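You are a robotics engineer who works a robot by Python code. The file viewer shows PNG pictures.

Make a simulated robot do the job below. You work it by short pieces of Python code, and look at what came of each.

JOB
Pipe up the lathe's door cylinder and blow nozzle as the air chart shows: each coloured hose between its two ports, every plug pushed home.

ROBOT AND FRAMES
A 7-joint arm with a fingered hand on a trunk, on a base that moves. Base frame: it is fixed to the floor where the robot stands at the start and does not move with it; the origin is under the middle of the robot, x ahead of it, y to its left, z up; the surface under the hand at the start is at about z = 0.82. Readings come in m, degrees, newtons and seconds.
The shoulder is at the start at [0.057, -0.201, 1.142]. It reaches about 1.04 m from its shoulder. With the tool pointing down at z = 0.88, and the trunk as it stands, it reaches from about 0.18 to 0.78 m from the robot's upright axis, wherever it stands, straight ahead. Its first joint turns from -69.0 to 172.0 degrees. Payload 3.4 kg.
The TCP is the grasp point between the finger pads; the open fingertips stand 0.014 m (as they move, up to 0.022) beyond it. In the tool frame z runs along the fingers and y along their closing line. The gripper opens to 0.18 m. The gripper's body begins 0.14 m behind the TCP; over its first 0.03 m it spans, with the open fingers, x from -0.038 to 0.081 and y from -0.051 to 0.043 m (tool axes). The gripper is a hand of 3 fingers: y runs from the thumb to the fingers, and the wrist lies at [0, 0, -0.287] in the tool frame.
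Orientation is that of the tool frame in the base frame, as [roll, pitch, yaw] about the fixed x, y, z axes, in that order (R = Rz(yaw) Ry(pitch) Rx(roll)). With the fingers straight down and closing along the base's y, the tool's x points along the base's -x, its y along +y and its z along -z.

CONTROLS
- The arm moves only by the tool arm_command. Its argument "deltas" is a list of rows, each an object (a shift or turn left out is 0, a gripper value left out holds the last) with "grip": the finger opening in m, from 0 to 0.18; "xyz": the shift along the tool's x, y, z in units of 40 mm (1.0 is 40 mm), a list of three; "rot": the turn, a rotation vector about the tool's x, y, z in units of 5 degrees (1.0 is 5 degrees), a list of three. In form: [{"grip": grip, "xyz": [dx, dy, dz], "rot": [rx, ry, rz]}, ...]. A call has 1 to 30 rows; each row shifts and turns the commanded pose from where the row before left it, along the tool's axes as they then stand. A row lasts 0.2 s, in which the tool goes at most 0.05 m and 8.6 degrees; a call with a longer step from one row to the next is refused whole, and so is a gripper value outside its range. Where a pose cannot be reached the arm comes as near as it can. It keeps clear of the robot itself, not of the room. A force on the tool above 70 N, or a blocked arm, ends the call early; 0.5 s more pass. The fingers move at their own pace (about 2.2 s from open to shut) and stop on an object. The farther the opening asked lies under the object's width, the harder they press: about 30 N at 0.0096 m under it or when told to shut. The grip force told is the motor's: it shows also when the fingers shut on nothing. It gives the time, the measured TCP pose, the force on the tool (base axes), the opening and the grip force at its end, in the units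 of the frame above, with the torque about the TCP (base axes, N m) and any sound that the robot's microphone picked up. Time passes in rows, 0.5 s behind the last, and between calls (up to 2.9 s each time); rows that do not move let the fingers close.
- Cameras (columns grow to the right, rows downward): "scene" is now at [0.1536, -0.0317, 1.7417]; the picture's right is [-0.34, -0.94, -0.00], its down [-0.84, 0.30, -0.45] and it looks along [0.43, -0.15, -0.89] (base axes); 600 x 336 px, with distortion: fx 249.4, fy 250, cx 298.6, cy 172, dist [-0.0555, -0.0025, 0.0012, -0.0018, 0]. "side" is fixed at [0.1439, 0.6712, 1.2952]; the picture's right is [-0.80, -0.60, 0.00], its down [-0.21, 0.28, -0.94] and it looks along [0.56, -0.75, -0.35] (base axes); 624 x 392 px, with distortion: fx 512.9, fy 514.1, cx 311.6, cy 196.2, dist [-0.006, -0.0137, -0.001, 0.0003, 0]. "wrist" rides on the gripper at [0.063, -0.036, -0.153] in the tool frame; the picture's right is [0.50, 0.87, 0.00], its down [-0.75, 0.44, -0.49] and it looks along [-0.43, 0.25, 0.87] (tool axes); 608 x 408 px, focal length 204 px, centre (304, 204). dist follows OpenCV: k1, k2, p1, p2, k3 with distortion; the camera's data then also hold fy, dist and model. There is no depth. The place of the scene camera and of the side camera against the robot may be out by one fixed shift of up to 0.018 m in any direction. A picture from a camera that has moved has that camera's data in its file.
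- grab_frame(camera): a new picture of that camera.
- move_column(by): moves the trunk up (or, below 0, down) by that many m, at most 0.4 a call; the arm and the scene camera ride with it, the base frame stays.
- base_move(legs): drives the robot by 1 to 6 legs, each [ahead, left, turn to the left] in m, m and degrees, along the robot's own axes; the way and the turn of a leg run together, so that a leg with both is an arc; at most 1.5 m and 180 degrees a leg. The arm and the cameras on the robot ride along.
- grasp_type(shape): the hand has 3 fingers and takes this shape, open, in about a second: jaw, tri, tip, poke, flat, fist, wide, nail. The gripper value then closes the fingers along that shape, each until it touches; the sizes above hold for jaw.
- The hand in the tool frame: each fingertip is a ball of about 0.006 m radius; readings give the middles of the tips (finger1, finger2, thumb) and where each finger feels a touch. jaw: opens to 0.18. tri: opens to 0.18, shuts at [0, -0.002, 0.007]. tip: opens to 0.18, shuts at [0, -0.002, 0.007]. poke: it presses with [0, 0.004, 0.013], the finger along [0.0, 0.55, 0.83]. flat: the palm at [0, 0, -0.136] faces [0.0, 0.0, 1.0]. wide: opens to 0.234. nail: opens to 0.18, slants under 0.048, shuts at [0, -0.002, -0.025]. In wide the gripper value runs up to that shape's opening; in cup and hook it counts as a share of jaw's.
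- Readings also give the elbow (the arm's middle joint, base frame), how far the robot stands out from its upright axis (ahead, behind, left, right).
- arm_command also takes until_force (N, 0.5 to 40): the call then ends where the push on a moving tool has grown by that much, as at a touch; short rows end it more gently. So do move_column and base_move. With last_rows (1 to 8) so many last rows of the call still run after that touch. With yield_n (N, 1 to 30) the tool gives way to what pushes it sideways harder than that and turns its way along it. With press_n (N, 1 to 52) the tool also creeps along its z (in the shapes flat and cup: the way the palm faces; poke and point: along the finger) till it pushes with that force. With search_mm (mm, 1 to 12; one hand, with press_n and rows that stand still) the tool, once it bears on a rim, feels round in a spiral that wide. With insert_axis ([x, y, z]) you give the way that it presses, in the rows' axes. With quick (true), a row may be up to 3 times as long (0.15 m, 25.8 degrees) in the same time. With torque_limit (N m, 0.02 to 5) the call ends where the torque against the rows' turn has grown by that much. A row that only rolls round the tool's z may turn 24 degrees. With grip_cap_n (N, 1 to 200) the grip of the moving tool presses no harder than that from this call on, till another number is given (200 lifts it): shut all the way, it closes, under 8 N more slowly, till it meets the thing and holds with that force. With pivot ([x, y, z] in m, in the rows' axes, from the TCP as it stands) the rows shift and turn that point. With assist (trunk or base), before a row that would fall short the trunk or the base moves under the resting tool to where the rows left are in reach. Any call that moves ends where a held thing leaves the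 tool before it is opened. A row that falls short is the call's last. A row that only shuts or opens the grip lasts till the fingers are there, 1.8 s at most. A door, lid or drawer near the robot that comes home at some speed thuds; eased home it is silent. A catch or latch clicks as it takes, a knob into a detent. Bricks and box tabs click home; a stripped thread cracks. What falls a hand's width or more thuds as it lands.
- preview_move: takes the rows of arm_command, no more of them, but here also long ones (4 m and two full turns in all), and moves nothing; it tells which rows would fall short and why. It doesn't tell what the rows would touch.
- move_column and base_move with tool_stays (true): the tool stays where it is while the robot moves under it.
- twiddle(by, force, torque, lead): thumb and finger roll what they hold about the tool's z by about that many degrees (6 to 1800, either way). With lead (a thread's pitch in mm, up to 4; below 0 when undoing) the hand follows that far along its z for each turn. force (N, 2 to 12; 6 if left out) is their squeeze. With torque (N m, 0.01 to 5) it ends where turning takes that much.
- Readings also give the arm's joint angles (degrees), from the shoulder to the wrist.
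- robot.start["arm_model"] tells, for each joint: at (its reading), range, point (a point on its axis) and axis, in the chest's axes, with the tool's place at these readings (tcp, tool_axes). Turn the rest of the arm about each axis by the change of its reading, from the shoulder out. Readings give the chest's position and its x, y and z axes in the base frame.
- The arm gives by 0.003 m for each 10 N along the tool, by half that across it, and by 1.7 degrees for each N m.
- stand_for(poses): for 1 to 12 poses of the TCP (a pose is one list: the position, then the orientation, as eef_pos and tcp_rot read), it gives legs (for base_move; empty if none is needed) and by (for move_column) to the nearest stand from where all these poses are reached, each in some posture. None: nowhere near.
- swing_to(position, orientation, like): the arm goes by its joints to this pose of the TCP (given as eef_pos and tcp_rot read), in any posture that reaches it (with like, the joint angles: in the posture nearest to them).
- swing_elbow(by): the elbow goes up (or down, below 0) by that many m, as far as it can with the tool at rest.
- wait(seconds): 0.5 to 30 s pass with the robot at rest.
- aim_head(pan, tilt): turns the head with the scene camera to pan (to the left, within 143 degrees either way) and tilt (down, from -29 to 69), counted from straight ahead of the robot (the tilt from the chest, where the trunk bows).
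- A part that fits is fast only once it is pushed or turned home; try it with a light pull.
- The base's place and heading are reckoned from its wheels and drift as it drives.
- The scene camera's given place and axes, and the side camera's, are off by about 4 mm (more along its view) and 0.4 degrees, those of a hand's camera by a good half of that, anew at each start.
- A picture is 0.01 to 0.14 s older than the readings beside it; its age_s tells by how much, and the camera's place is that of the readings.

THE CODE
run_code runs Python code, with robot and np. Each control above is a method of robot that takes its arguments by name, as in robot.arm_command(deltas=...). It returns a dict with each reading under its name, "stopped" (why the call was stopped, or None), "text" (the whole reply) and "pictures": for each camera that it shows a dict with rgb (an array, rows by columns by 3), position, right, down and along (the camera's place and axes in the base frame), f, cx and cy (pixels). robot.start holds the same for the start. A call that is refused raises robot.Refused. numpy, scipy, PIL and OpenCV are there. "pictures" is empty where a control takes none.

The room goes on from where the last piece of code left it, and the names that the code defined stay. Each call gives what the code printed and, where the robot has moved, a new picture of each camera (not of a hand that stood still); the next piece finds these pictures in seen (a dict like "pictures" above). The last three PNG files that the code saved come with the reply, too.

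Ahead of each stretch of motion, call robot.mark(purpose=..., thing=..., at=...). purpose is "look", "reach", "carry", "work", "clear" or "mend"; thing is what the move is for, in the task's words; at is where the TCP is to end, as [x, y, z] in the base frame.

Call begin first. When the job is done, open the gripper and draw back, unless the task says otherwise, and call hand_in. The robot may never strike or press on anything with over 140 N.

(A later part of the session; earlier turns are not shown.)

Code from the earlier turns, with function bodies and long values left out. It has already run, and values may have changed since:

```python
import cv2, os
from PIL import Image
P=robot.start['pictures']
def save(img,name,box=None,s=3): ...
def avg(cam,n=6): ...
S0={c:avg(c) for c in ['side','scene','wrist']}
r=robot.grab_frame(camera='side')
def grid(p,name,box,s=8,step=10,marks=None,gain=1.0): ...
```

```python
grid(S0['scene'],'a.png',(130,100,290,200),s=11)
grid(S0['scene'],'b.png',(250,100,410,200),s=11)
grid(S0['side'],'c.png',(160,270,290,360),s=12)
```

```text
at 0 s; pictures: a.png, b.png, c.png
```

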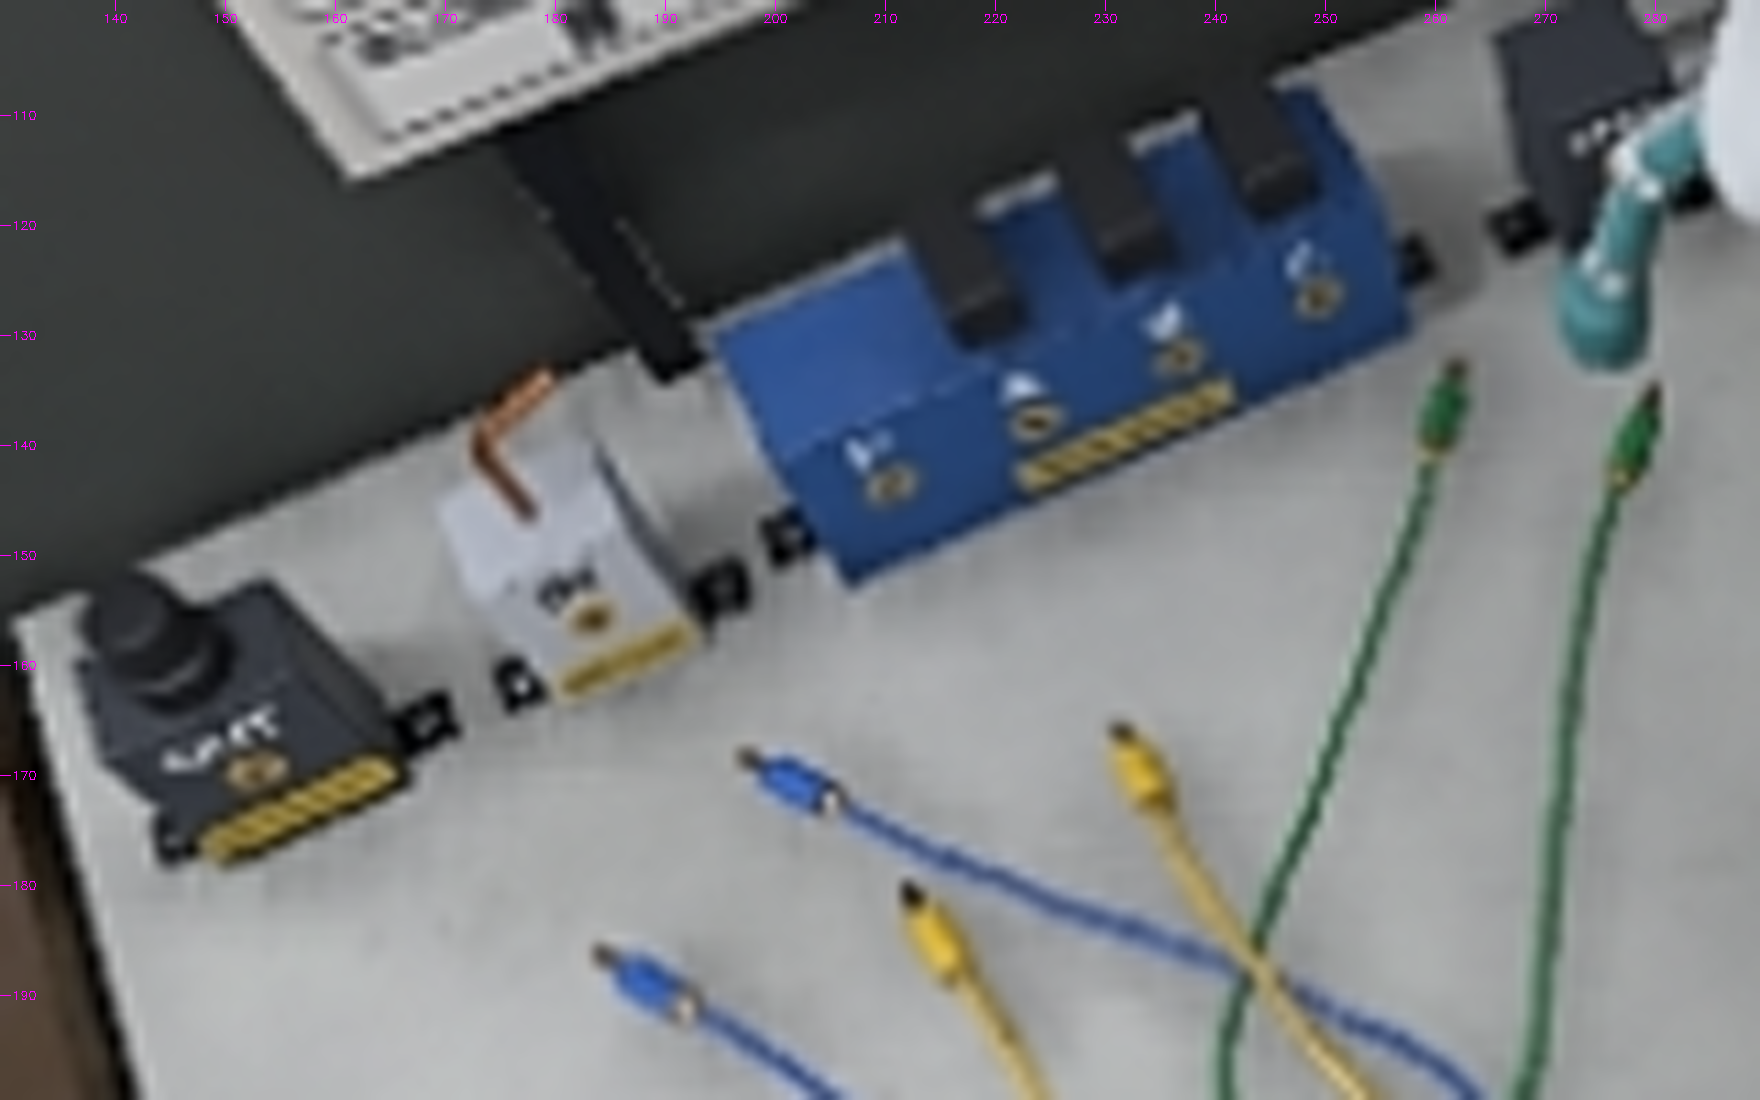

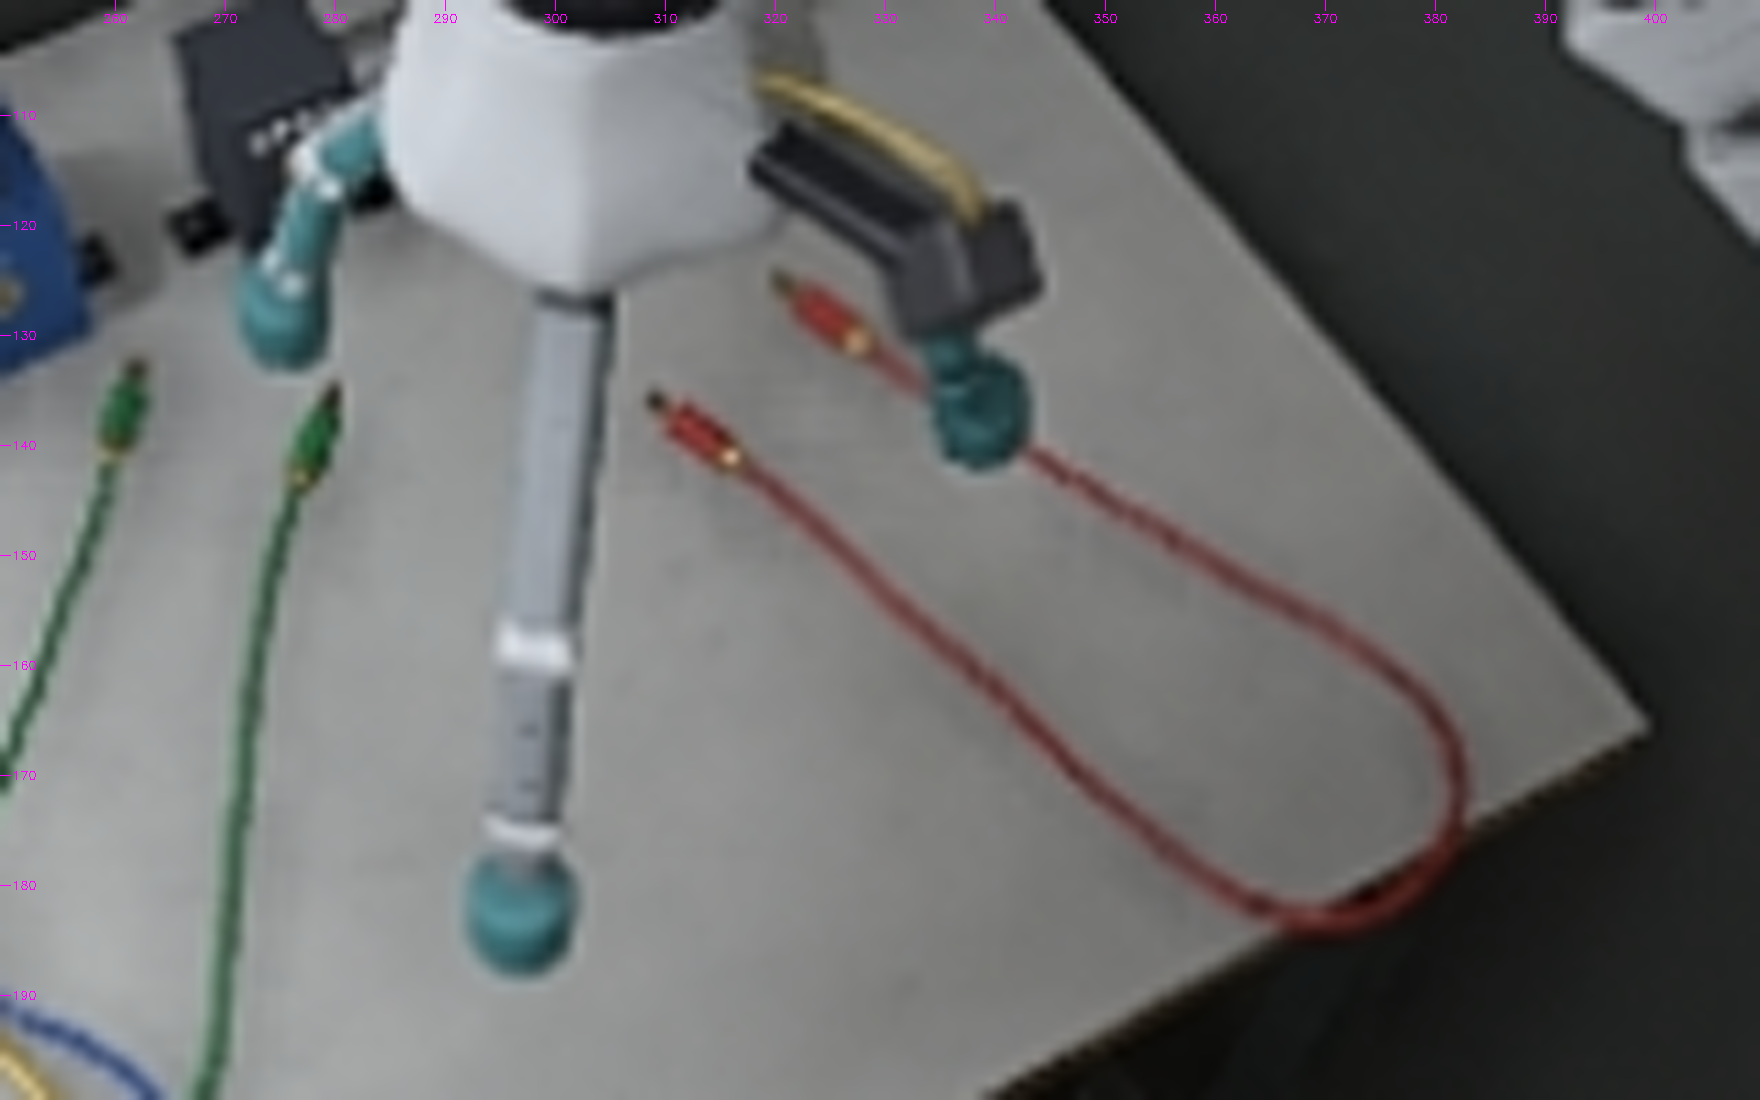

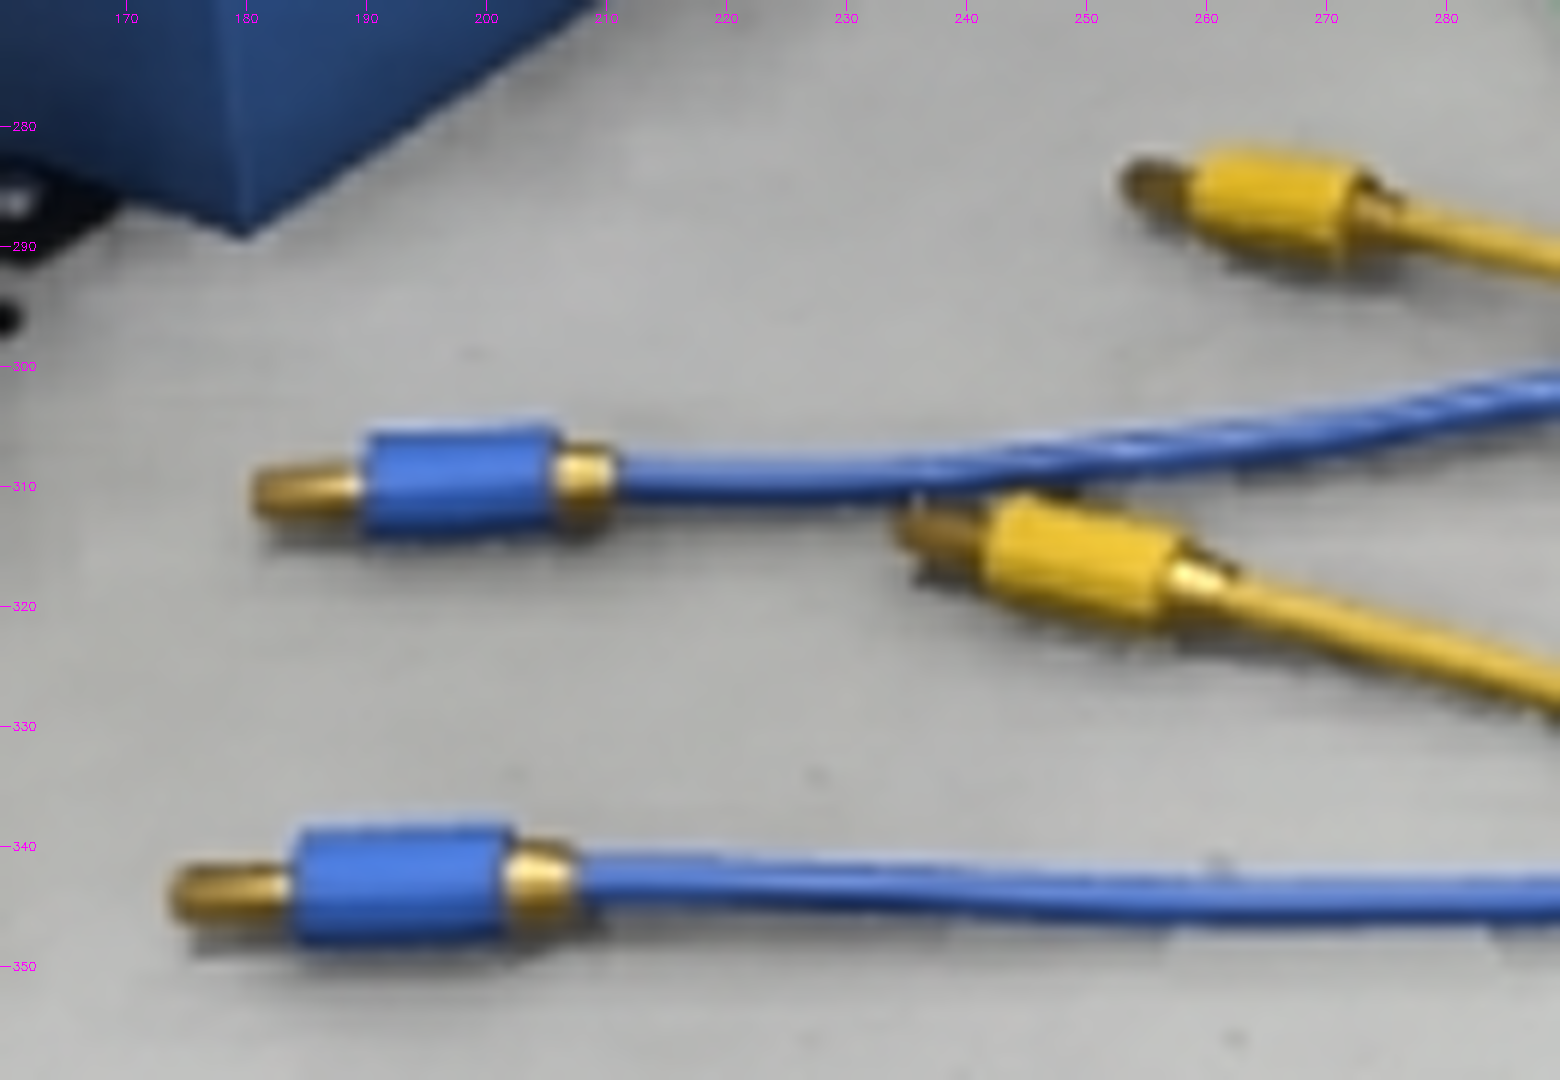

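```python
from scipy.spatial.transform import Rotation as Rot
from scipy.optimize import least_squares
np.set_printoptions(precision=4,suppress=True,linewidth=160)
def camR(p): return np.array([p['right'],p['down'],p['along']],float)
def proj(p,X,d=None):
    X=np.atleast_2d(np.array(X,float)); R=camR(p); c=np.array(p['position'],float)
    Y=(X-c)@R.T
    if d is not None:
        Y=(Y-d[:3])@Rot.from_rotvec(d[3:6]).as_matrix()
    x=Y[:,0]/Y[:,2]; y=Y[:,1]/Y[:,2]
    if 'dist' in p and p['dist'] is not None:
        k1,k2,p1,p2,k3=p['dist']; r2=x*x+y*y; f=1+k1*r2+k2*r2**2+k3*r2**3
        x,y=x*f+2*p1*x*y+p2*(r2+2*x*x), y*f+p1*(r2+2*y*y)+2*p2*x*y
    return np.stack([p['f']*x+p['cx'],p.get('fy',p['f'])*y+p['cy']],1)
def ray(p,uv,d=None):
    K=np.array([[p['f'],0,p['cx']],[0,p.get('fy',p['f']),p['cy']],[0,0,1]],float)
    D=np.array(p['dist'],float) if 'dist' in p else np.zeros(5)
    x,y=cv2.undistortPoints(np.array([[uv]],float),K,D)[0,0]
    v=np.array([x,y,1.]); R=camR(p); c=np.array(p['position'],float)
    if d is not None:
        v=Rot.from_rotvec(d[3:6]).as_matrix()@v; c=c+R.T@d[:3]
    v=R.T@v
    return c,v/np.linalg.norm(v)
def onz(p,uv,z,d=None):
    c,v=ray(p,uv,d); return c+v*(z-c[2])/v[2]
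def tri(rs):
    A=np.zeros((3,3));b=np.zeros(3)
    for c,v in rs:
        M=np.eye(3)-np.outer(v,v);A+=M;b+=M@c
    return np.linalg.solve(A,b)
obs={'side':dict(OUT=(75.9,327.6),IN=(142.6,286.9),P=(190.6,257.4),A=(211,245),B=(229.6,233.75),C=(246.5,223.5),OPEN=(279.1,203.4),SHUT=(317.75,179.75),
 g1=(271.75,240.6),g1t=(267.75,236.25),g2=(305.75,234.75),g2t=(302.4,230.5),r1=(360.6,220.4),r1t=(348.6,219.75),r2=(362.9,208.1),r2t=(351.5,207.5),
 b1=(197.8,309.8),b1t=(180.5,310.7),b2=(193,343.3),b2t=(173.7,344.2),y1=(265.75,286.4),y1t=(253.25,284.75),y2=(249.75,316.2),y2t=(234.25,313.4)),
'scene':dict(OUT=(152.8,169.6),IN=(183.3,155.6),P=(210.4,143.6),A=(223.8,137.8),B=(236.8,132),C=(249.3,126.5),g1=(260.8,136.9),g1t=(262,132.2),g2=(278.1,139.8),g2t=(280.1,134.5),
 b1=(201.6,170.6),b1t=(196.6,168),b2=(188.4,189),b2t=(183.5,185.9),y1=(233.2,169.4),y1t=(231,165.3),y2=(214.4,184.7),y2t=(211.9,179.9),r1=(312.9,138.6),r1t=(308.4,135.4),r2=(324.2,128),r2t=(319.8,124.6)),
'wrist':dict(SHUT=(158,224.5),OPEN=(229.2,243.8),C=(272.7,255.5),B=(291,260.5),P=(326,269.8),IN=(358.8,278.7),OUT=(392,287.7),g1=(270.2,233.7),g1t=(263.2,237.3),g2=(254.5,215.5),g2t=(247.7,218.5),
 r1=(212.3,179.5),r1t=(214.2,188.2),r2=(182.5,178.8),r2t=(185.2,187.3),y1=(331.8,227.2),y1t=(328,232.7),y2=(362.7,228.5),y2t=(359.3,234.8),b1=(356.3,251.5),b1t=(357.2,256.7),b2=(384.3,246.2),b2t=(384.2,251.5))}
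names=list(obs['side'])
X0=np.array([tri([ray(S0[c],obs[c][n]) for c in obs if n in obs[c]]) for n in names])
sig={'side':[.009]*3+[.007]*3,'scene':[.009]*3+[.007]*3,'wrist':[.002]*3+[.004]*3}
def res(v):
    X=v[18:].reshape(-1,3); out=[]
    for i,c in enumerate(obs):
        d=v[6*i:6*i+6]; out+=list(d/np.array(sig[c]))
        for n,uv in obs[c].items():
            out+=list((proj(S0[c],X[names.index(n)],d)[0]-uv)/(0.6 if n.endswith('t') else 0.3))
    return np.array(out)
sol=least_squares(res,np.r_[np.zeros(18),X0.ravel()])
D={c:sol.x[6*i:6*i+6] for i,c in enumerate(obs)}
W={n:x for n,x in zip(names,sol.x[18:].reshape(-1,3))}
print(D,np.sqrt(np.mean(sol.fun**2)))
for n,x in zip(names,X0): print(n,W[n],x)
for n in ['g1','g2','r1','r2','b1','b2','y1','y2']:
    v=W[n+'t']-W[n]; print(n,np.linalg.norm(v),np.degrees(np.arctan2(v[1],v[0])))
```

```text
{'side': array([ 0.0087, -0.0045,  0.0029,  0.0012,  0.0021, -0.0018]), 'scene': array([-0.0009,  0.0074, -0.0115, -0.0011,  0.0003,  0.0005]), 'wrist': array([-0.0002,  0.0004,  0.0008, -0.0006, -0.0003,  0.0006])} 0.46791461132296047
OUT [0.7725 0.3716 0.8748] [0.782  0.3757 0.8671]
IN [0.7943 0.2446 0.8739] [0.8048 0.2477 0.8659]
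P [0.8145 0.1271 0.8731] [0.8258 0.1293 0.8643]
A [0.8252 0.0679 0.8722] [0.8449 0.0646 0.8579]
B [0.8351 0.0088 0.8718] [0.8477 0.0096 0.8622]
C [ 0.845  -0.0502  0.8715] [ 0.8583 -0.05    0.8613]
OPEN [ 0.8682 -0.1835  0.8705] [ 0.8811 -0.1828  0.8599]
SHUT [ 0.9029 -0.3828  0.8687] [ 0.9189 -0.388   0.8561]
g1 [ 0.8051 -0.0844  0.83  ] [ 0.8179 -0.085   0.8188]
g1t [ 0.8287 -0.0975  0.8292] [ 0.842  -0.0981  0.8179]
g2 [ 0.7666 -0.1538  0.829 ] [ 0.7788 -0.1552  0.8172]
g2t [ 0.7876 -0.1684  0.8287] [ 0.8011 -0.1707  0.8168]
r1 [ 0.7168 -0.3003  0.8273] [ 0.73   -0.3048  0.8147]
r1t [ 0.7414 -0.2877  0.8264] [ 0.7547 -0.2921  0.8136]
r2 [ 0.7542 -0.3709  0.8276] [ 0.7683 -0.3767  0.8144]
r2t [ 0.779  -0.3586  0.8264] [ 0.7938 -0.3647  0.813 ]
b1 [0.7248 0.1938 0.8325] [0.7352 0.1966 0.8242]
b1t [0.745  0.2124 0.8319] [0.7551 0.2152 0.8233]
b2 [0.6608 0.2591 0.833 ] [0.67   0.2621 0.825 ]
b2t [0.6822 0.277  0.8318] [0.691  0.28   0.8235]
y1 [0.6858 0.0691 0.8318] [0.6956 0.0703 0.8225]
y1t [0.7121 0.0734 0.8276] [0.722  0.0747 0.818 ]
y2 [0.6429 0.1558 0.8322] [0.6517 0.1578 0.8236]
y2t [0.67   0.1632 0.8304] [0.6786 0.165  0.8214]
g1 0.026968638776249887 -29.08940566965894
g2 0.02559821262539672 -34.80606259668524
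r1 0.027613135718195337 27.188246378340448
r2 0.027637650048628937 26.33533845161829
b1 0.02752467810844059 42.628830845115154
b2 0.027919371306513018 39.861188142934964
y1 0.026954690246924335 9.159562787657645
y2 0.02812465611846115 15.30380542914432
at 0 s; pictures: none, as the robot has not moved
```

```python
def TR(r): return np.array(r['eef_pos'],float),Rot.from_euler('xyz',r['tcp_rot'],degrees=True).as_matrix()
p0,R0=TR(robot.start)
tips=np.array(robot.start['fingertips'])@R0.T+p0
print(tips)
for c in S0: print(c,proj(S0[c],tips,D[c]))
grid(S0['side'],'a.png',(370,0,520,110),s=10,marks=proj(S0['side'],tips,D['side']))
grid(S0['wrist'],'b.png',(70,60,540,408),s=3,step=20,marks=proj(S0['wrist'],tips,D['wrist']),gain=1.4)
grid(S0['scene'],'c.png',(250,70,370,200),s=10,marks=proj(S0['scene'],tips,D['scene']))
```

```text
[[ 0.3846 -0.1085  1.185 ]
 [ 0.5506 -0.1092  1.1847]
 [ 0.4682 -0.252   1.1845]]
side [[492.4371  89.6247]
 [392.7078  80.4316]
 [472.5731  75.8968]]
scene [[296.943  183.2086]
 [276.9171 131.6555]
 [336.2281 140.3497]]
wrist [[415.9336 126.2307]
 [303.372  265.7321]
 [191.87   127.2953]]
at 0 s; pictures: a.png, b.png, c.png
```

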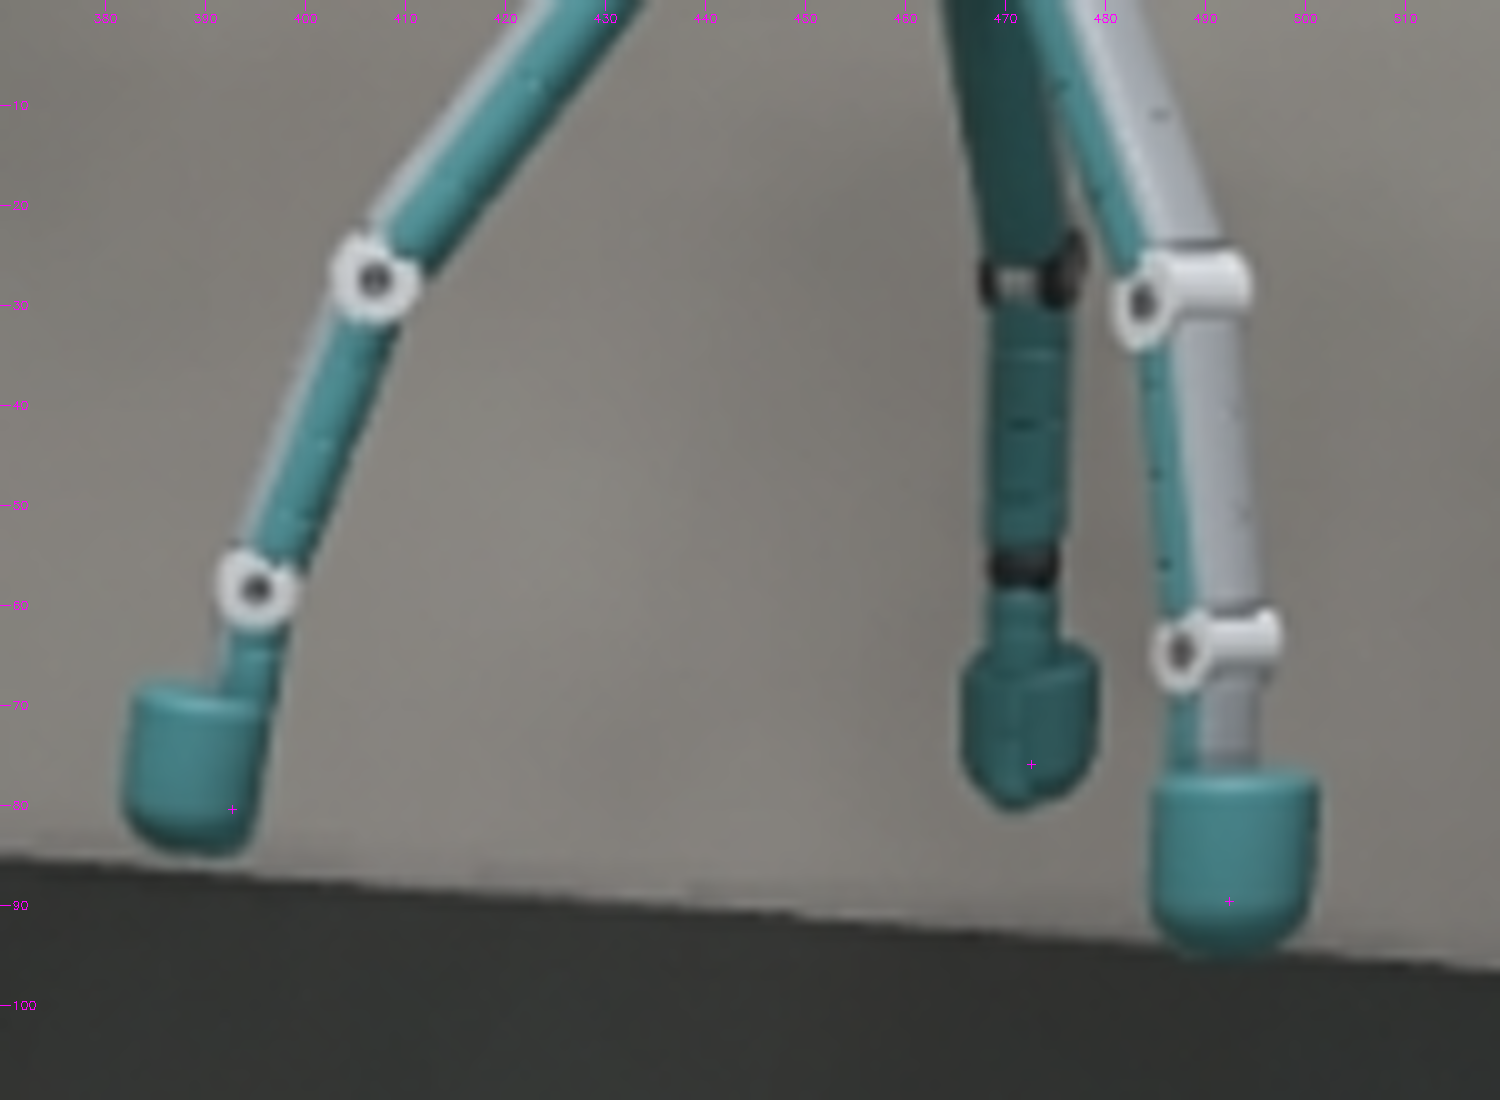

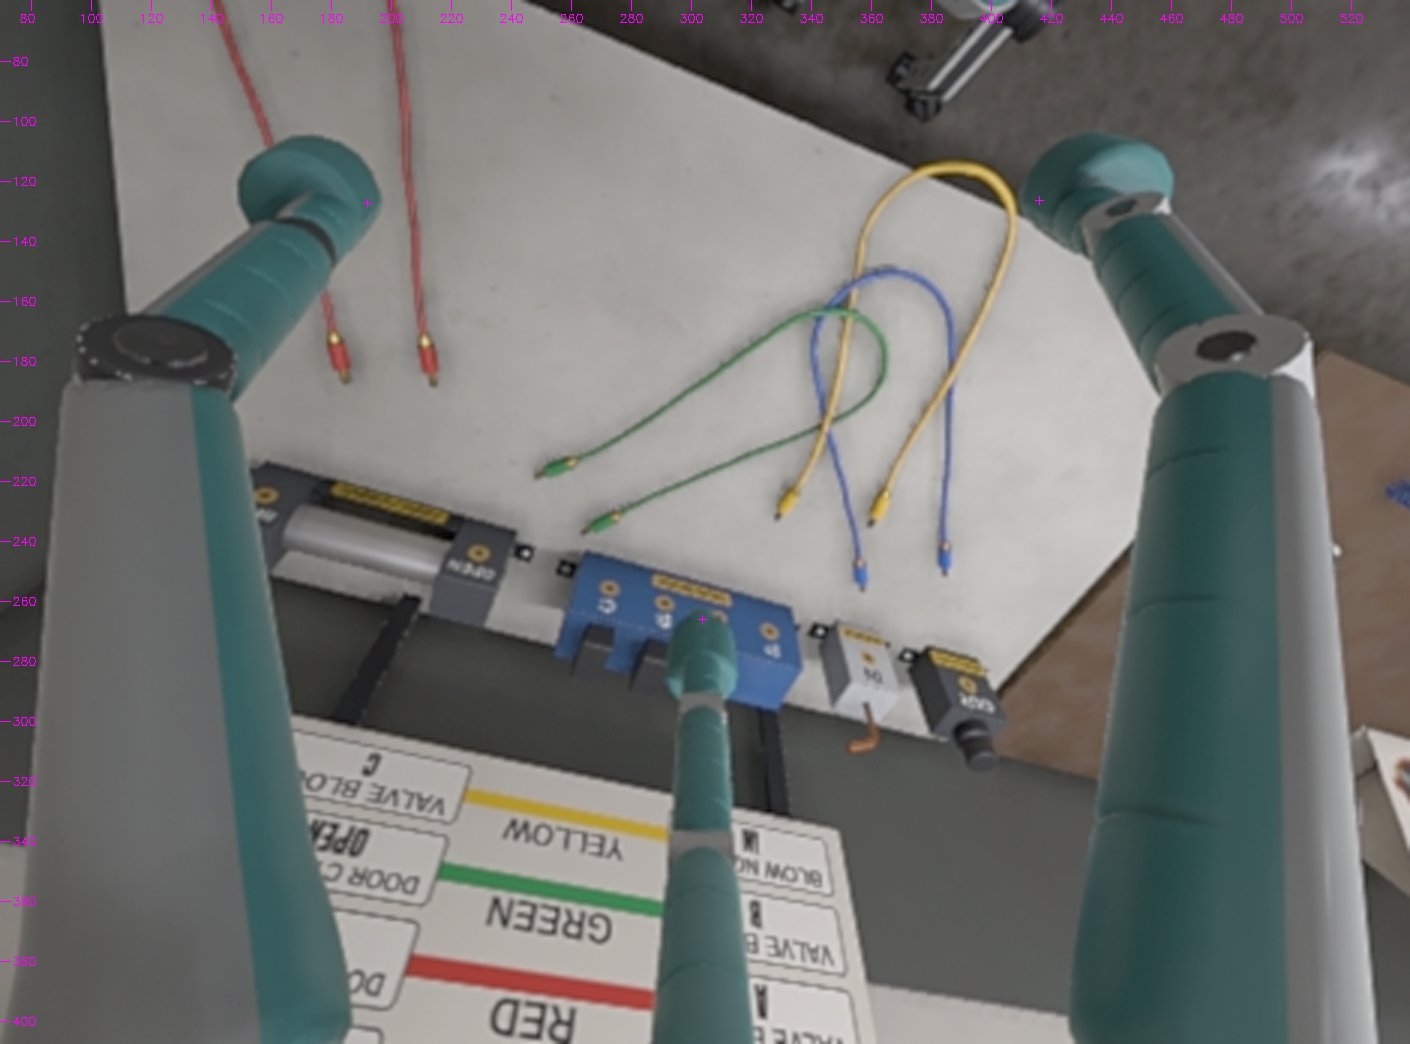

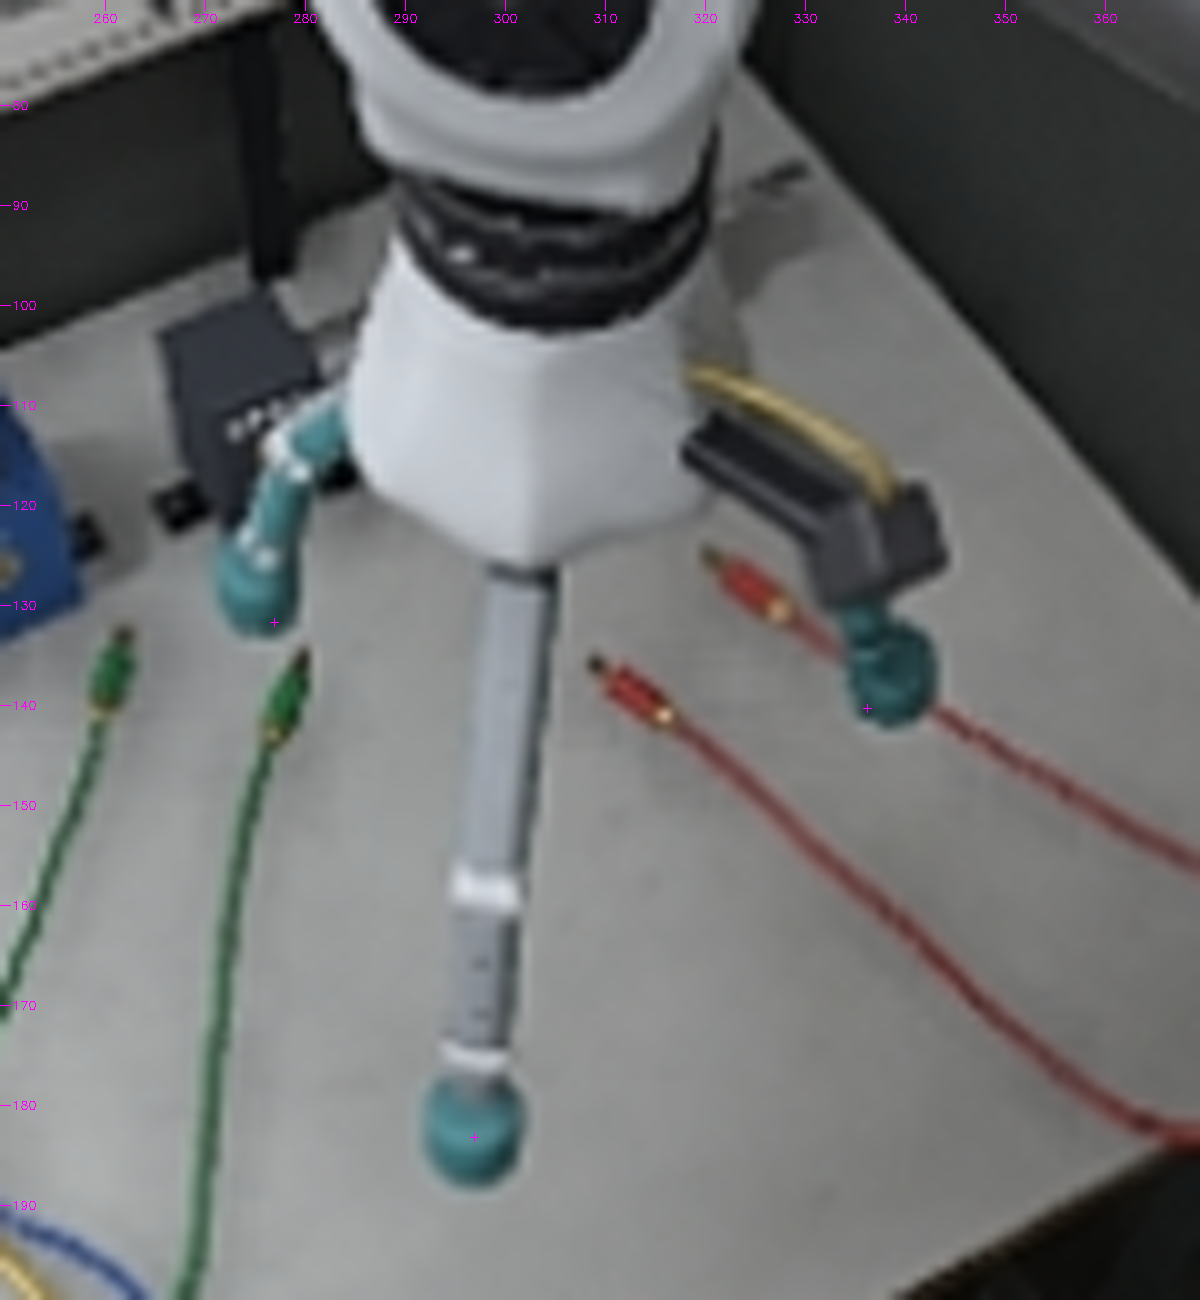

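```python
ports=['OUT','IN','P','A','B','C','OPEN','SHUT']
flat=['g1','g2','r1','r2','b1','b2']
def res(v):
    X=v[18:].reshape(-1,3); out=[]
    for i,c in enumerate(obs):
        d=v[6*i:6*i+6]; out+=list(d/np.array(sig[c]))
        for n,uv in obs[c].items():
            out+=list((proj(S0[c],X[names.index(n)],d)[0]-uv)/(0.6 if n.endswith('t') else 0.3))
    z=np.array([X[names.index(n),2] for n in ports]); out+=list((z-z.mean())/0.0003)
    z=np.array([X[names.index(n),2] for n in flat]); out+=list((z-z.mean())/0.0004)
    # finger caps seen in the side view: u of cap middle, v of cap bottom
    for k,(u,vb) in enumerate([(492.7,95.5),(388.6,85.0),(472.5,80.4)]):
        t=np.array(robot.start['fingertips'][k]); e=np.r_[t[:2]/np.linalg.norm(t[:2]),0]
        out.append((proj(S0['side'],p0+R0@(t+0.0055*e-[0,0,0.004]),v[:6])[0,0]-u)/1.0)
        out.append((proj(S0['side'],p0+R0@(t+0.002*e+[0,0,0.0068]),v[:6])[0,1]-vb)/1.0)
    return np.array(out)
sol=least_squares(res,sol.x)
D={c:sol.x[6*i:6*i+6] for i,c in enumerate(obs)}
W={n:x for n,x in zip(names,sol.x[18:].reshape(-1,3))}
print(D,np.sqrt(np.mean(sol.fun**2)),sol.fun[-6:])
for n in names: print(n,W[n])
PP=np.array([W[n] for n in ports]); k=np.polyfit(PP[:,1],PP[:,0],1); print('yaw',np.degrees(np.arctan(-k[0])),PP[:,0]-np.polyval(k,PP[:,1]))
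zt=np.mean([W[n][2] for n in flat])-0.007; print('table',zt)
for nm,uv in dict(FR=(399,165),FL=(169,292),BL=(131,156)).items(): print(nm,onz(S0['scene'],uv,zt,D['scene']))
for nm,uv in dict(FR=(504,210),BR=(298,175),vb_fl=(180,289),vb_fr=(255,238.3),reg_fl=(59,370)).items(): print(nm,onz(S0['side'],uv,zt,D['side']))
# finger joints of finger2 in its plane
def onplane(p,uv,P,n,d):
    c,v=ray(p,uv,d); return c+v*((P-c)@n)/(v@n)
e=R0@np.array([-0.866,0.5,0]); n=np.cross(e,R0[:,2])
c,_=ray(S0['side'],(400,50),D['side']); n=n*np.sign((c-p0)@n)
for uv in [(406.6,27.3),(395,58.3)]:
    X=onplane(S0['side'],uv,p0+n*0.008,n,D['side'])-p0; print('joint r,z',X@e,X@R0[:,2])
X=onplane(S0['side'],(427,0),p0,n,D['side'])-p0; print('link r,z',X@e,X@R0[:,2])
# chart corners and block tops
for nm,a,b in [('chartBL',(77.3,205),(161.5,115.8)),('chartTL',(47.3,15),(114.2,50.5)),('valveTop',(176,245.5),(200.7,141)),('pipe',(141,219.5),(179.5,134))]:
    print(nm,tri([ray(S0['side'],a,D['side']),ray(S0['scene'],b,D['scene'])]))
```

```text
{'side': array([ 0.0088, -0.0002, -0.0007,  0.0056,  0.0044, -0.0059]), 'scene': array([ 0.0009,  0.0086, -0.0117, -0.0007,  0.0011, -0.0013]), 'wrist': array([-0.    , -0.0006,  0.0008,  0.0017, -0.0025, -0.001 ])} 0.47611205164942766 [ 0.731  -0.2604 -0.2595  0.2169 -0.1852  0.4622]
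OUT [0.772  0.3709 0.871 ]
IN [0.7936 0.2433 0.871 ]
P [0.8136 0.1255 0.871 ]
A [0.8238 0.0663 0.871 ]
B [0.8337 0.0071 0.871 ]
C [ 0.8434 -0.052   0.871 ]
OPEN [ 0.8661 -0.1853  0.871 ]
SHUT [ 0.8995 -0.3836  0.871 ]
g1 [ 0.8034 -0.0864  0.8297]
g1t [ 0.8269 -0.0995  0.829 ]
g2 [ 0.7643 -0.1557  0.8297]
g2t [ 0.7855 -0.1704  0.8292]
r1 [ 0.7138 -0.3016  0.8296]
r1t [ 0.7387 -0.2893  0.828 ]
r2 [ 0.7513 -0.3721  0.8298]
r2t [ 0.7759 -0.3598  0.8287]
b1 [0.7238 0.1921 0.8298]
b1t [0.744  0.2108 0.8293]
b2 [0.6598 0.2576 0.8298]
b2t [0.6812 0.2756 0.8287]
y1 [0.6844 0.0671 0.8302]
y1t [0.7107 0.0713 0.826 ]
y2 [0.6416 0.1539 0.83  ]
y2t [0.6687 0.1614 0.828 ]
yaw 9.589820408465894 [-0.0001 -0.      0.      0.0002  0.0001 -0.0002  0.0001 -0.    ]
table 0.8227234408685062
FR [ 0.4699 -0.6017  0.8227]
FL [0.3028 0.3853 0.8227]
BL [0.9108 0.482  0.8227]
FR [ 0.4692 -0.596   0.8227]
BR [ 1.0616 -0.5036  0.8227]
vb_fl [0.8092 0.1587 0.8227]
vb_fr [ 0.8512 -0.0845  0.8227]
reg_fl [0.7677 0.4065 0.8227]
joint r,z 0.07710961169858054 -0.07878598424139198
joint r,z 0.09247165064561765 -0.030784392322585237
link r,z 0.04774917391296051 -0.11967455516868711
chartBL [0.9205 0.2646 0.9901]
chartTL [0.9216 0.2651 1.2874]
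valveTop [0.8138 0.1549 0.906 ]
pipe [0.8221 0.213  0.9721]
at 0 s; pictures: none, as the robot has not moved
```

```python
def ortho(p,d,z=0.826,xr=(0.25,1.0),yr=(-0.62,0.48),s=1200,name=None):
    xs=np.arange(xr[1],xr[0],-1/s); ys=np.arange(yr[1],yr[0],-1/s)
    Y,X=np.meshgrid(ys,xs); Pn=np.stack([X.ravel(),Y.ravel(),np.full(X.size,z)],1)
    uv=proj(p,Pn,d).astype(np.float32)
    uv[(Pn-p['position'])@np.array(p['along'])<0.02]=-10
    im=cv2.remap(p['rgb'],uv[:,0].reshape(X.shape),uv[:,1].reshape(X.shape),cv2.INTER_CUBIC)
    st=0.1 if s<2500 else 0.02
    for x in np.arange(np.ceil(xr[0]/st)*st,xr[1],st):
        r_=int((xr[1]-x)*s); cv2.line(im,(0,r_),(14,r_),(255,0,255),1); cv2.putText(im,'%.2f'%x,(16,r_+4),0,0.45,(255,0,255),1)
    for y in np.arange(np.ceil(yr[0]/st)*st,yr[1],st):
        c_=int((yr[1]-y)*s); cv2.line(im,(c_,0),(c_,14),(255,0,255),1); cv2.putText(im,'%.2f'%y,(c_-18,28),0,0.45,(255,0,255),1)
    if name: Image.fromarray(im).save(name)
    return im
ortho(S0['side'],D['side'],name='a.png'); ortho(S0['scene'],D['scene'],name='b.png')
YAW=9.6; nrm=np.array([np.cos(np.radians(YAW)),np.sin(np.radians(YAW)),0]); lat=np.array([-nrm[1],nrm[0],0]); UP=np.array([0,0,1.])
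def Rg(psi,th,roll=0):
    a,t=np.radians(psi),np.radians(th); f=np.array([np.cos(a),np.sin(a),0])
    z=np.sin(t)*f-np.cos(t)*UP; y=-np.cos(t)*f-np.sin(t)*UP
    R=np.stack([np.cross(y,z),y,z],1)
    return Rot.from_rotvec(f*np.radians(roll)).as_matrix()@R
def eul(R): return Rot.from_matrix(R).as_euler('xyz',degrees=True)
hd={n:np.degrees(np.arctan2(*(W[n+'t']-W[n])[[1,0]])) for n in ['g1','g2','r1','r2','b1','b2','y1','y2']}
poses={}
for n in hd: poses[n]=(W[n]+[0,0,0.008],Rg(hd[n],60))
for n in ports: poses[n]=(W[n]-nrm*0.02+[0,0,0.008],Rg(YAW,60))
for n,(p,R) in poses.items():
    r=robot.stand_for(poses=[list(p)+list(eul(R))]); print(n,r['text'][:200])
```

```text
g1 legs: []
by: 0.0
g2 legs: []
by: 0.0
r1 legs: []
by: 0.0
r2 legs: []
by: 0.0
b1 legs: []
by: 0.0
b2 legs: []
by: 0.0
y1 legs: []
by: 0.0
y2 legs: []
by: 0.0
OUT legs: [[0.075, 0.075, 0.0]]
by: 0.0
IN legs: []
by: -0.1
P legs: []
by: 0.0
A legs: []
by: 0.0
B legs: []
by: 0.0
C legs: []
by: 0.0
OPEN legs: []
by: 0.0
SHUT legs: []
by: -0.1
at 0 s; pictures: scene, wrist, side, a.png, b.png
```

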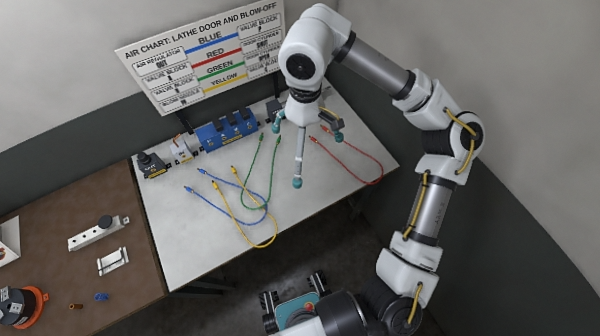

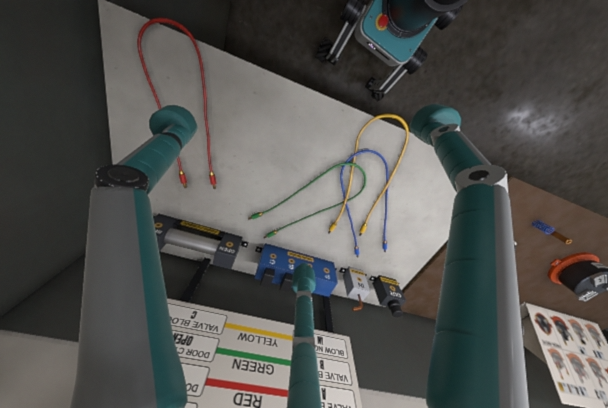

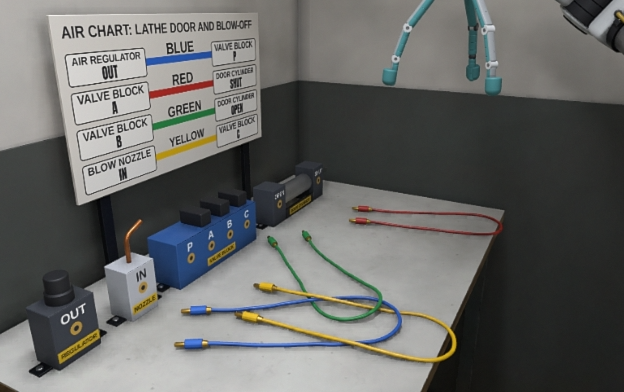

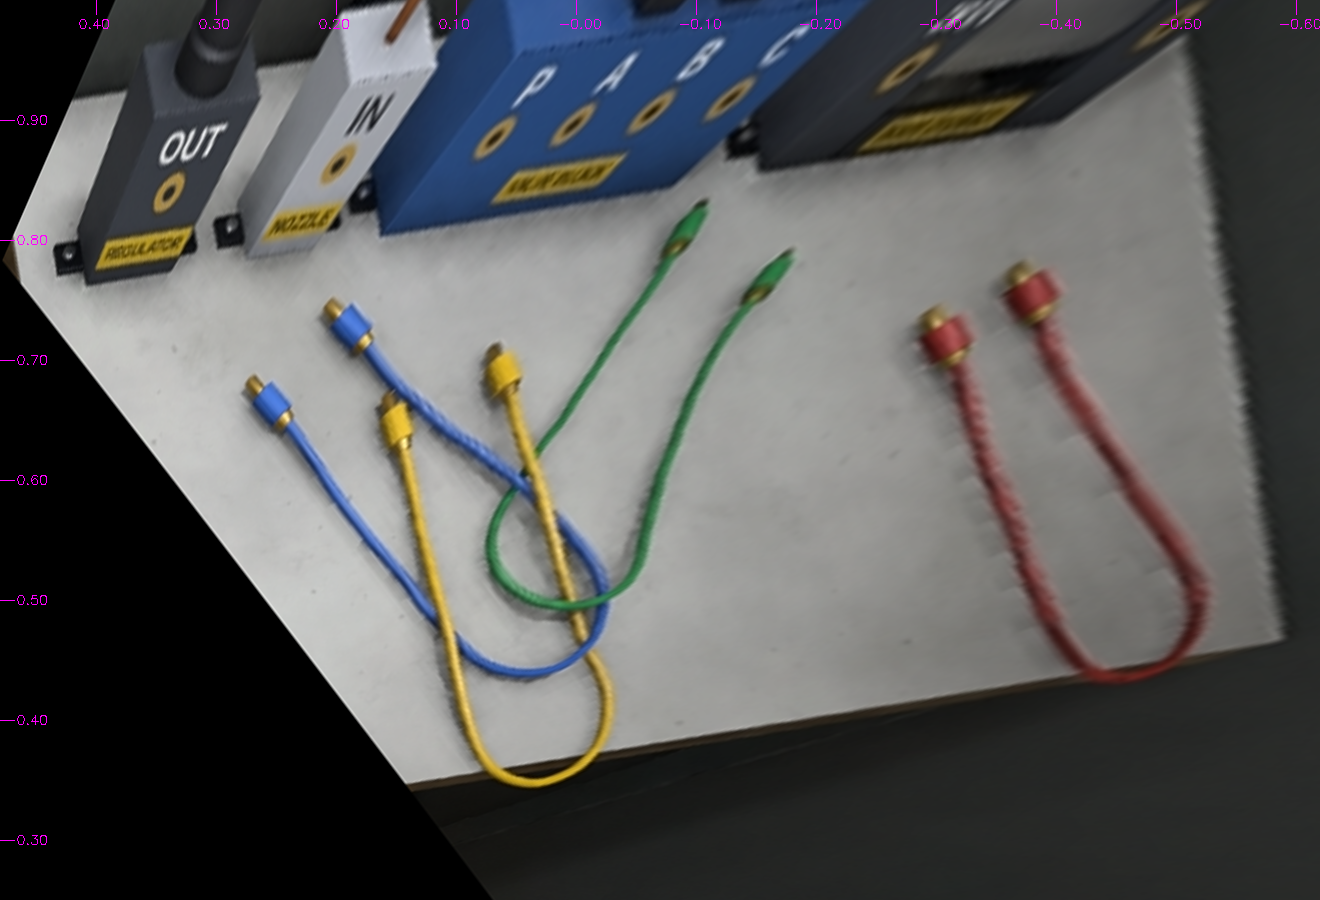

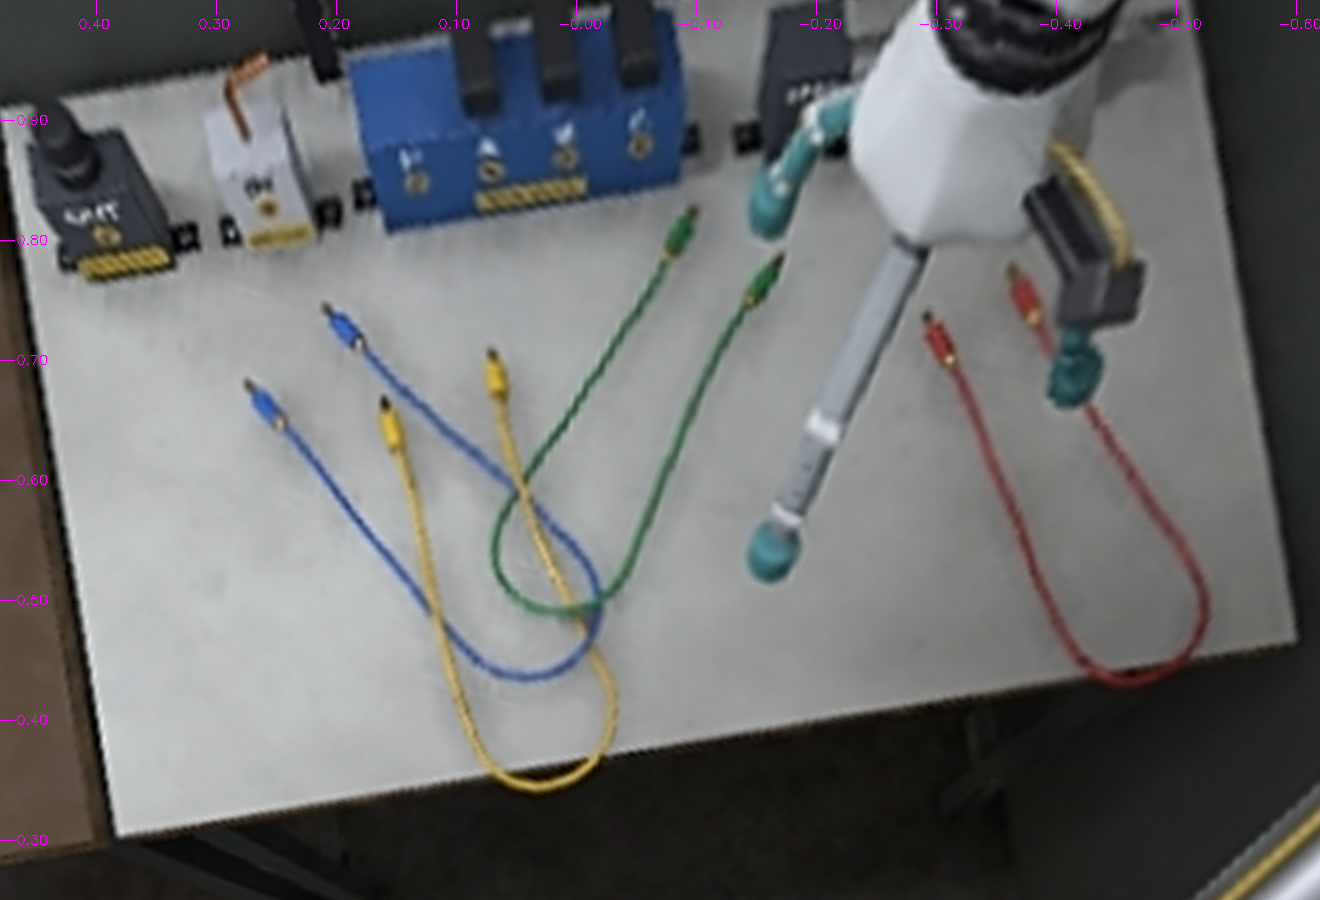

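```python
AM=robot.start['arm_model']
q0=np.array(AM['at']); JP=np.array(AM['point']); JA=np.array(AM['axis']); JA=JA/np.linalg.norm(JA,axis=1)[:,None]
RNG=np.array(AM['range'])
def fk(q,cp,cA):
    R=np.eye(3);t=np.zeros(3);pts=[];ax=[]
    for i in range(7):
        pts.append(R@JP[i]+t); ax.append(R@JA[i])
        Ri=Rot.from_rotvec(JA[i]*np.radians(q[i]-q0[i])).as_matrix()
        t=R@(JP[i]-Ri@JP[i])+t; R=R@Ri
    C=np.array(cA).T
    p=C@(R@np.array(AM['tcp'])+t)+cp; Rt=C@R@np.array(AM['tool_axes']).T
    return p,Rt,np.array(pts)@C.T+cp,np.array(ax)@C.T
cp=np.array(robot.start['chest position']); cA=np.array(robot.start['chest axes'])
p,Rt,pts,ax=fk(q0,cp,cA); print(p,Rt,pts)
def ik(p,R,qi,cp,cA,ez=None):
    def f(q):
        a,B,pts,_=fk(q,cp,cA)
        o=np.r_[(a-p)*1000,Rot.from_matrix(B@R.T).as_rotvec()*300,(q-qi)*0.004]
        if ez is not None: o=np.r_[o,(pts[3,2]-ez)*20]
        return o
    s=least_squares(f,np.clip(qi,RNG[:,0]+.1,RNG[:,1]-.1),bounds=(RNG[:,0],RNG[:,1]))
    return s.x,np.linalg.norm(s.fun[:6])
for n,(p,R) in poses.items():
    q,e=ik(p,R,q0,cp,cA,ez=1.15); print(n,np.round(q),round(e,1),fk(q,cp,cA)[2][3], np.linalg.norm(fk(q,cp,cA)[2][5]-pts[1]))
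L=[list(poses[n][0])+list(eul(poses[n][1])) for n in ['OUT','SHUT','IN','OPEN','g1','g2','r1','r2','b2','b1','y1','y2']]
print(robot.stand_for(poses=L)['text'])
```

```text
[ 0.4649 -0.1514  1.1949] [[-1.      0.0005  0.0024]
 [ 0.0005  1.     -0.0028]
 [-0.0024 -0.0028 -1.    ]] [[ 0.0578 -0.126   1.1419]
 [ 0.0578 -0.2009  1.1419]
 [ 0.1295 -0.277   1.1908]
 [ 0.3134 -0.4303  1.3183]
 [ 0.3923 -0.3677  1.3799]
 [ 0.4642 -0.1506  1.4821]
 [ 0.4643 -0.1508  1.4272]]
g1 [ 100.   11. -112.   76. -143.   82.  108.] 0.0 [ 0.441  -0.2473  1.1506] 0.6000672236398616
g2 [ 100.   20. -111.   86. -144.   89.  112.] 0.0 [ 0.4301 -0.3029  1.1506] 0.5594554835904362
r1 [  90.   74. -112.   96.  -46.    2.  -51.] 0.0 [ 0.1924 -0.5615  1.1118] 0.5076604844360053
r2 [  93.   73. -117.   94.   18.    4. -114.] 0.0 [ 0.1988 -0.5594  1.1162] 0.5724631975349607
b1 [ 100.   16. -110.   88. -147.   27.   73.] 0.0 [ 0.4363 -0.2767  1.1503] 0.5565803502426261
b2 [ 100.    7. -109.   94. -154.   43.   85.] 0.0 [ 0.4434 -0.2197  1.1503] 0.5330959424461132
y1 [ 100.   18. -109.  107. -156.   73.  101.] 0.0 [ 0.4331 -0.2912  1.1505] 0.4720766116214172
y2 [ 100.    8. -109.  106. -155.   75.  103.] 0.0 [ 0.4429 -0.2276  1.1505] 0.47691259263647007
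OUT [  84.  -23.  -80.   49. -164.   66.   72.] 6.1 [ 0.392  -0.0214  1.0697] 0.6959217716978796
IN [ 100.   -7. -104.   68. -145.   62.   88.] 0.0 [ 0.4361 -0.1243  1.1507] 0.6288244154268103
P [  99.   10. -103.   83. -148.   60.   87.] 0.0 [ 0.442  -0.2382  1.1506] 0.5782706001358261
A [  99.   18. -103.   87. -149.   57.   85.] 0.0 [ 0.4333 -0.2904  1.1505] 0.5609640637961238
B [ 100.   26. -103.   90. -149.   53.   82.] 0.0 [ 0.4184 -0.3385  1.1505] 0.5493928062103182
C [ 100.   32. -103.   91. -148.   48.   78.] 0.0 [ 0.3991 -0.3812  1.1505] 0.5441150624195823
OPEN [ 100.   45. -105.   86. -140.   33.   65.] 0.0 [ 0.3503 -0.4528  1.1505] 0.5570621206905626
SHUT [ 101.   55. -121.   65.  -52.    6.  -25.] 0.0 [ 0.3036 -0.4987  1.14  ] 0.6313942202513532
legs: [[0.075, 0.075, 0.0]]
by: 0.0
at 0 s; pictures: scene, wrist, side
```

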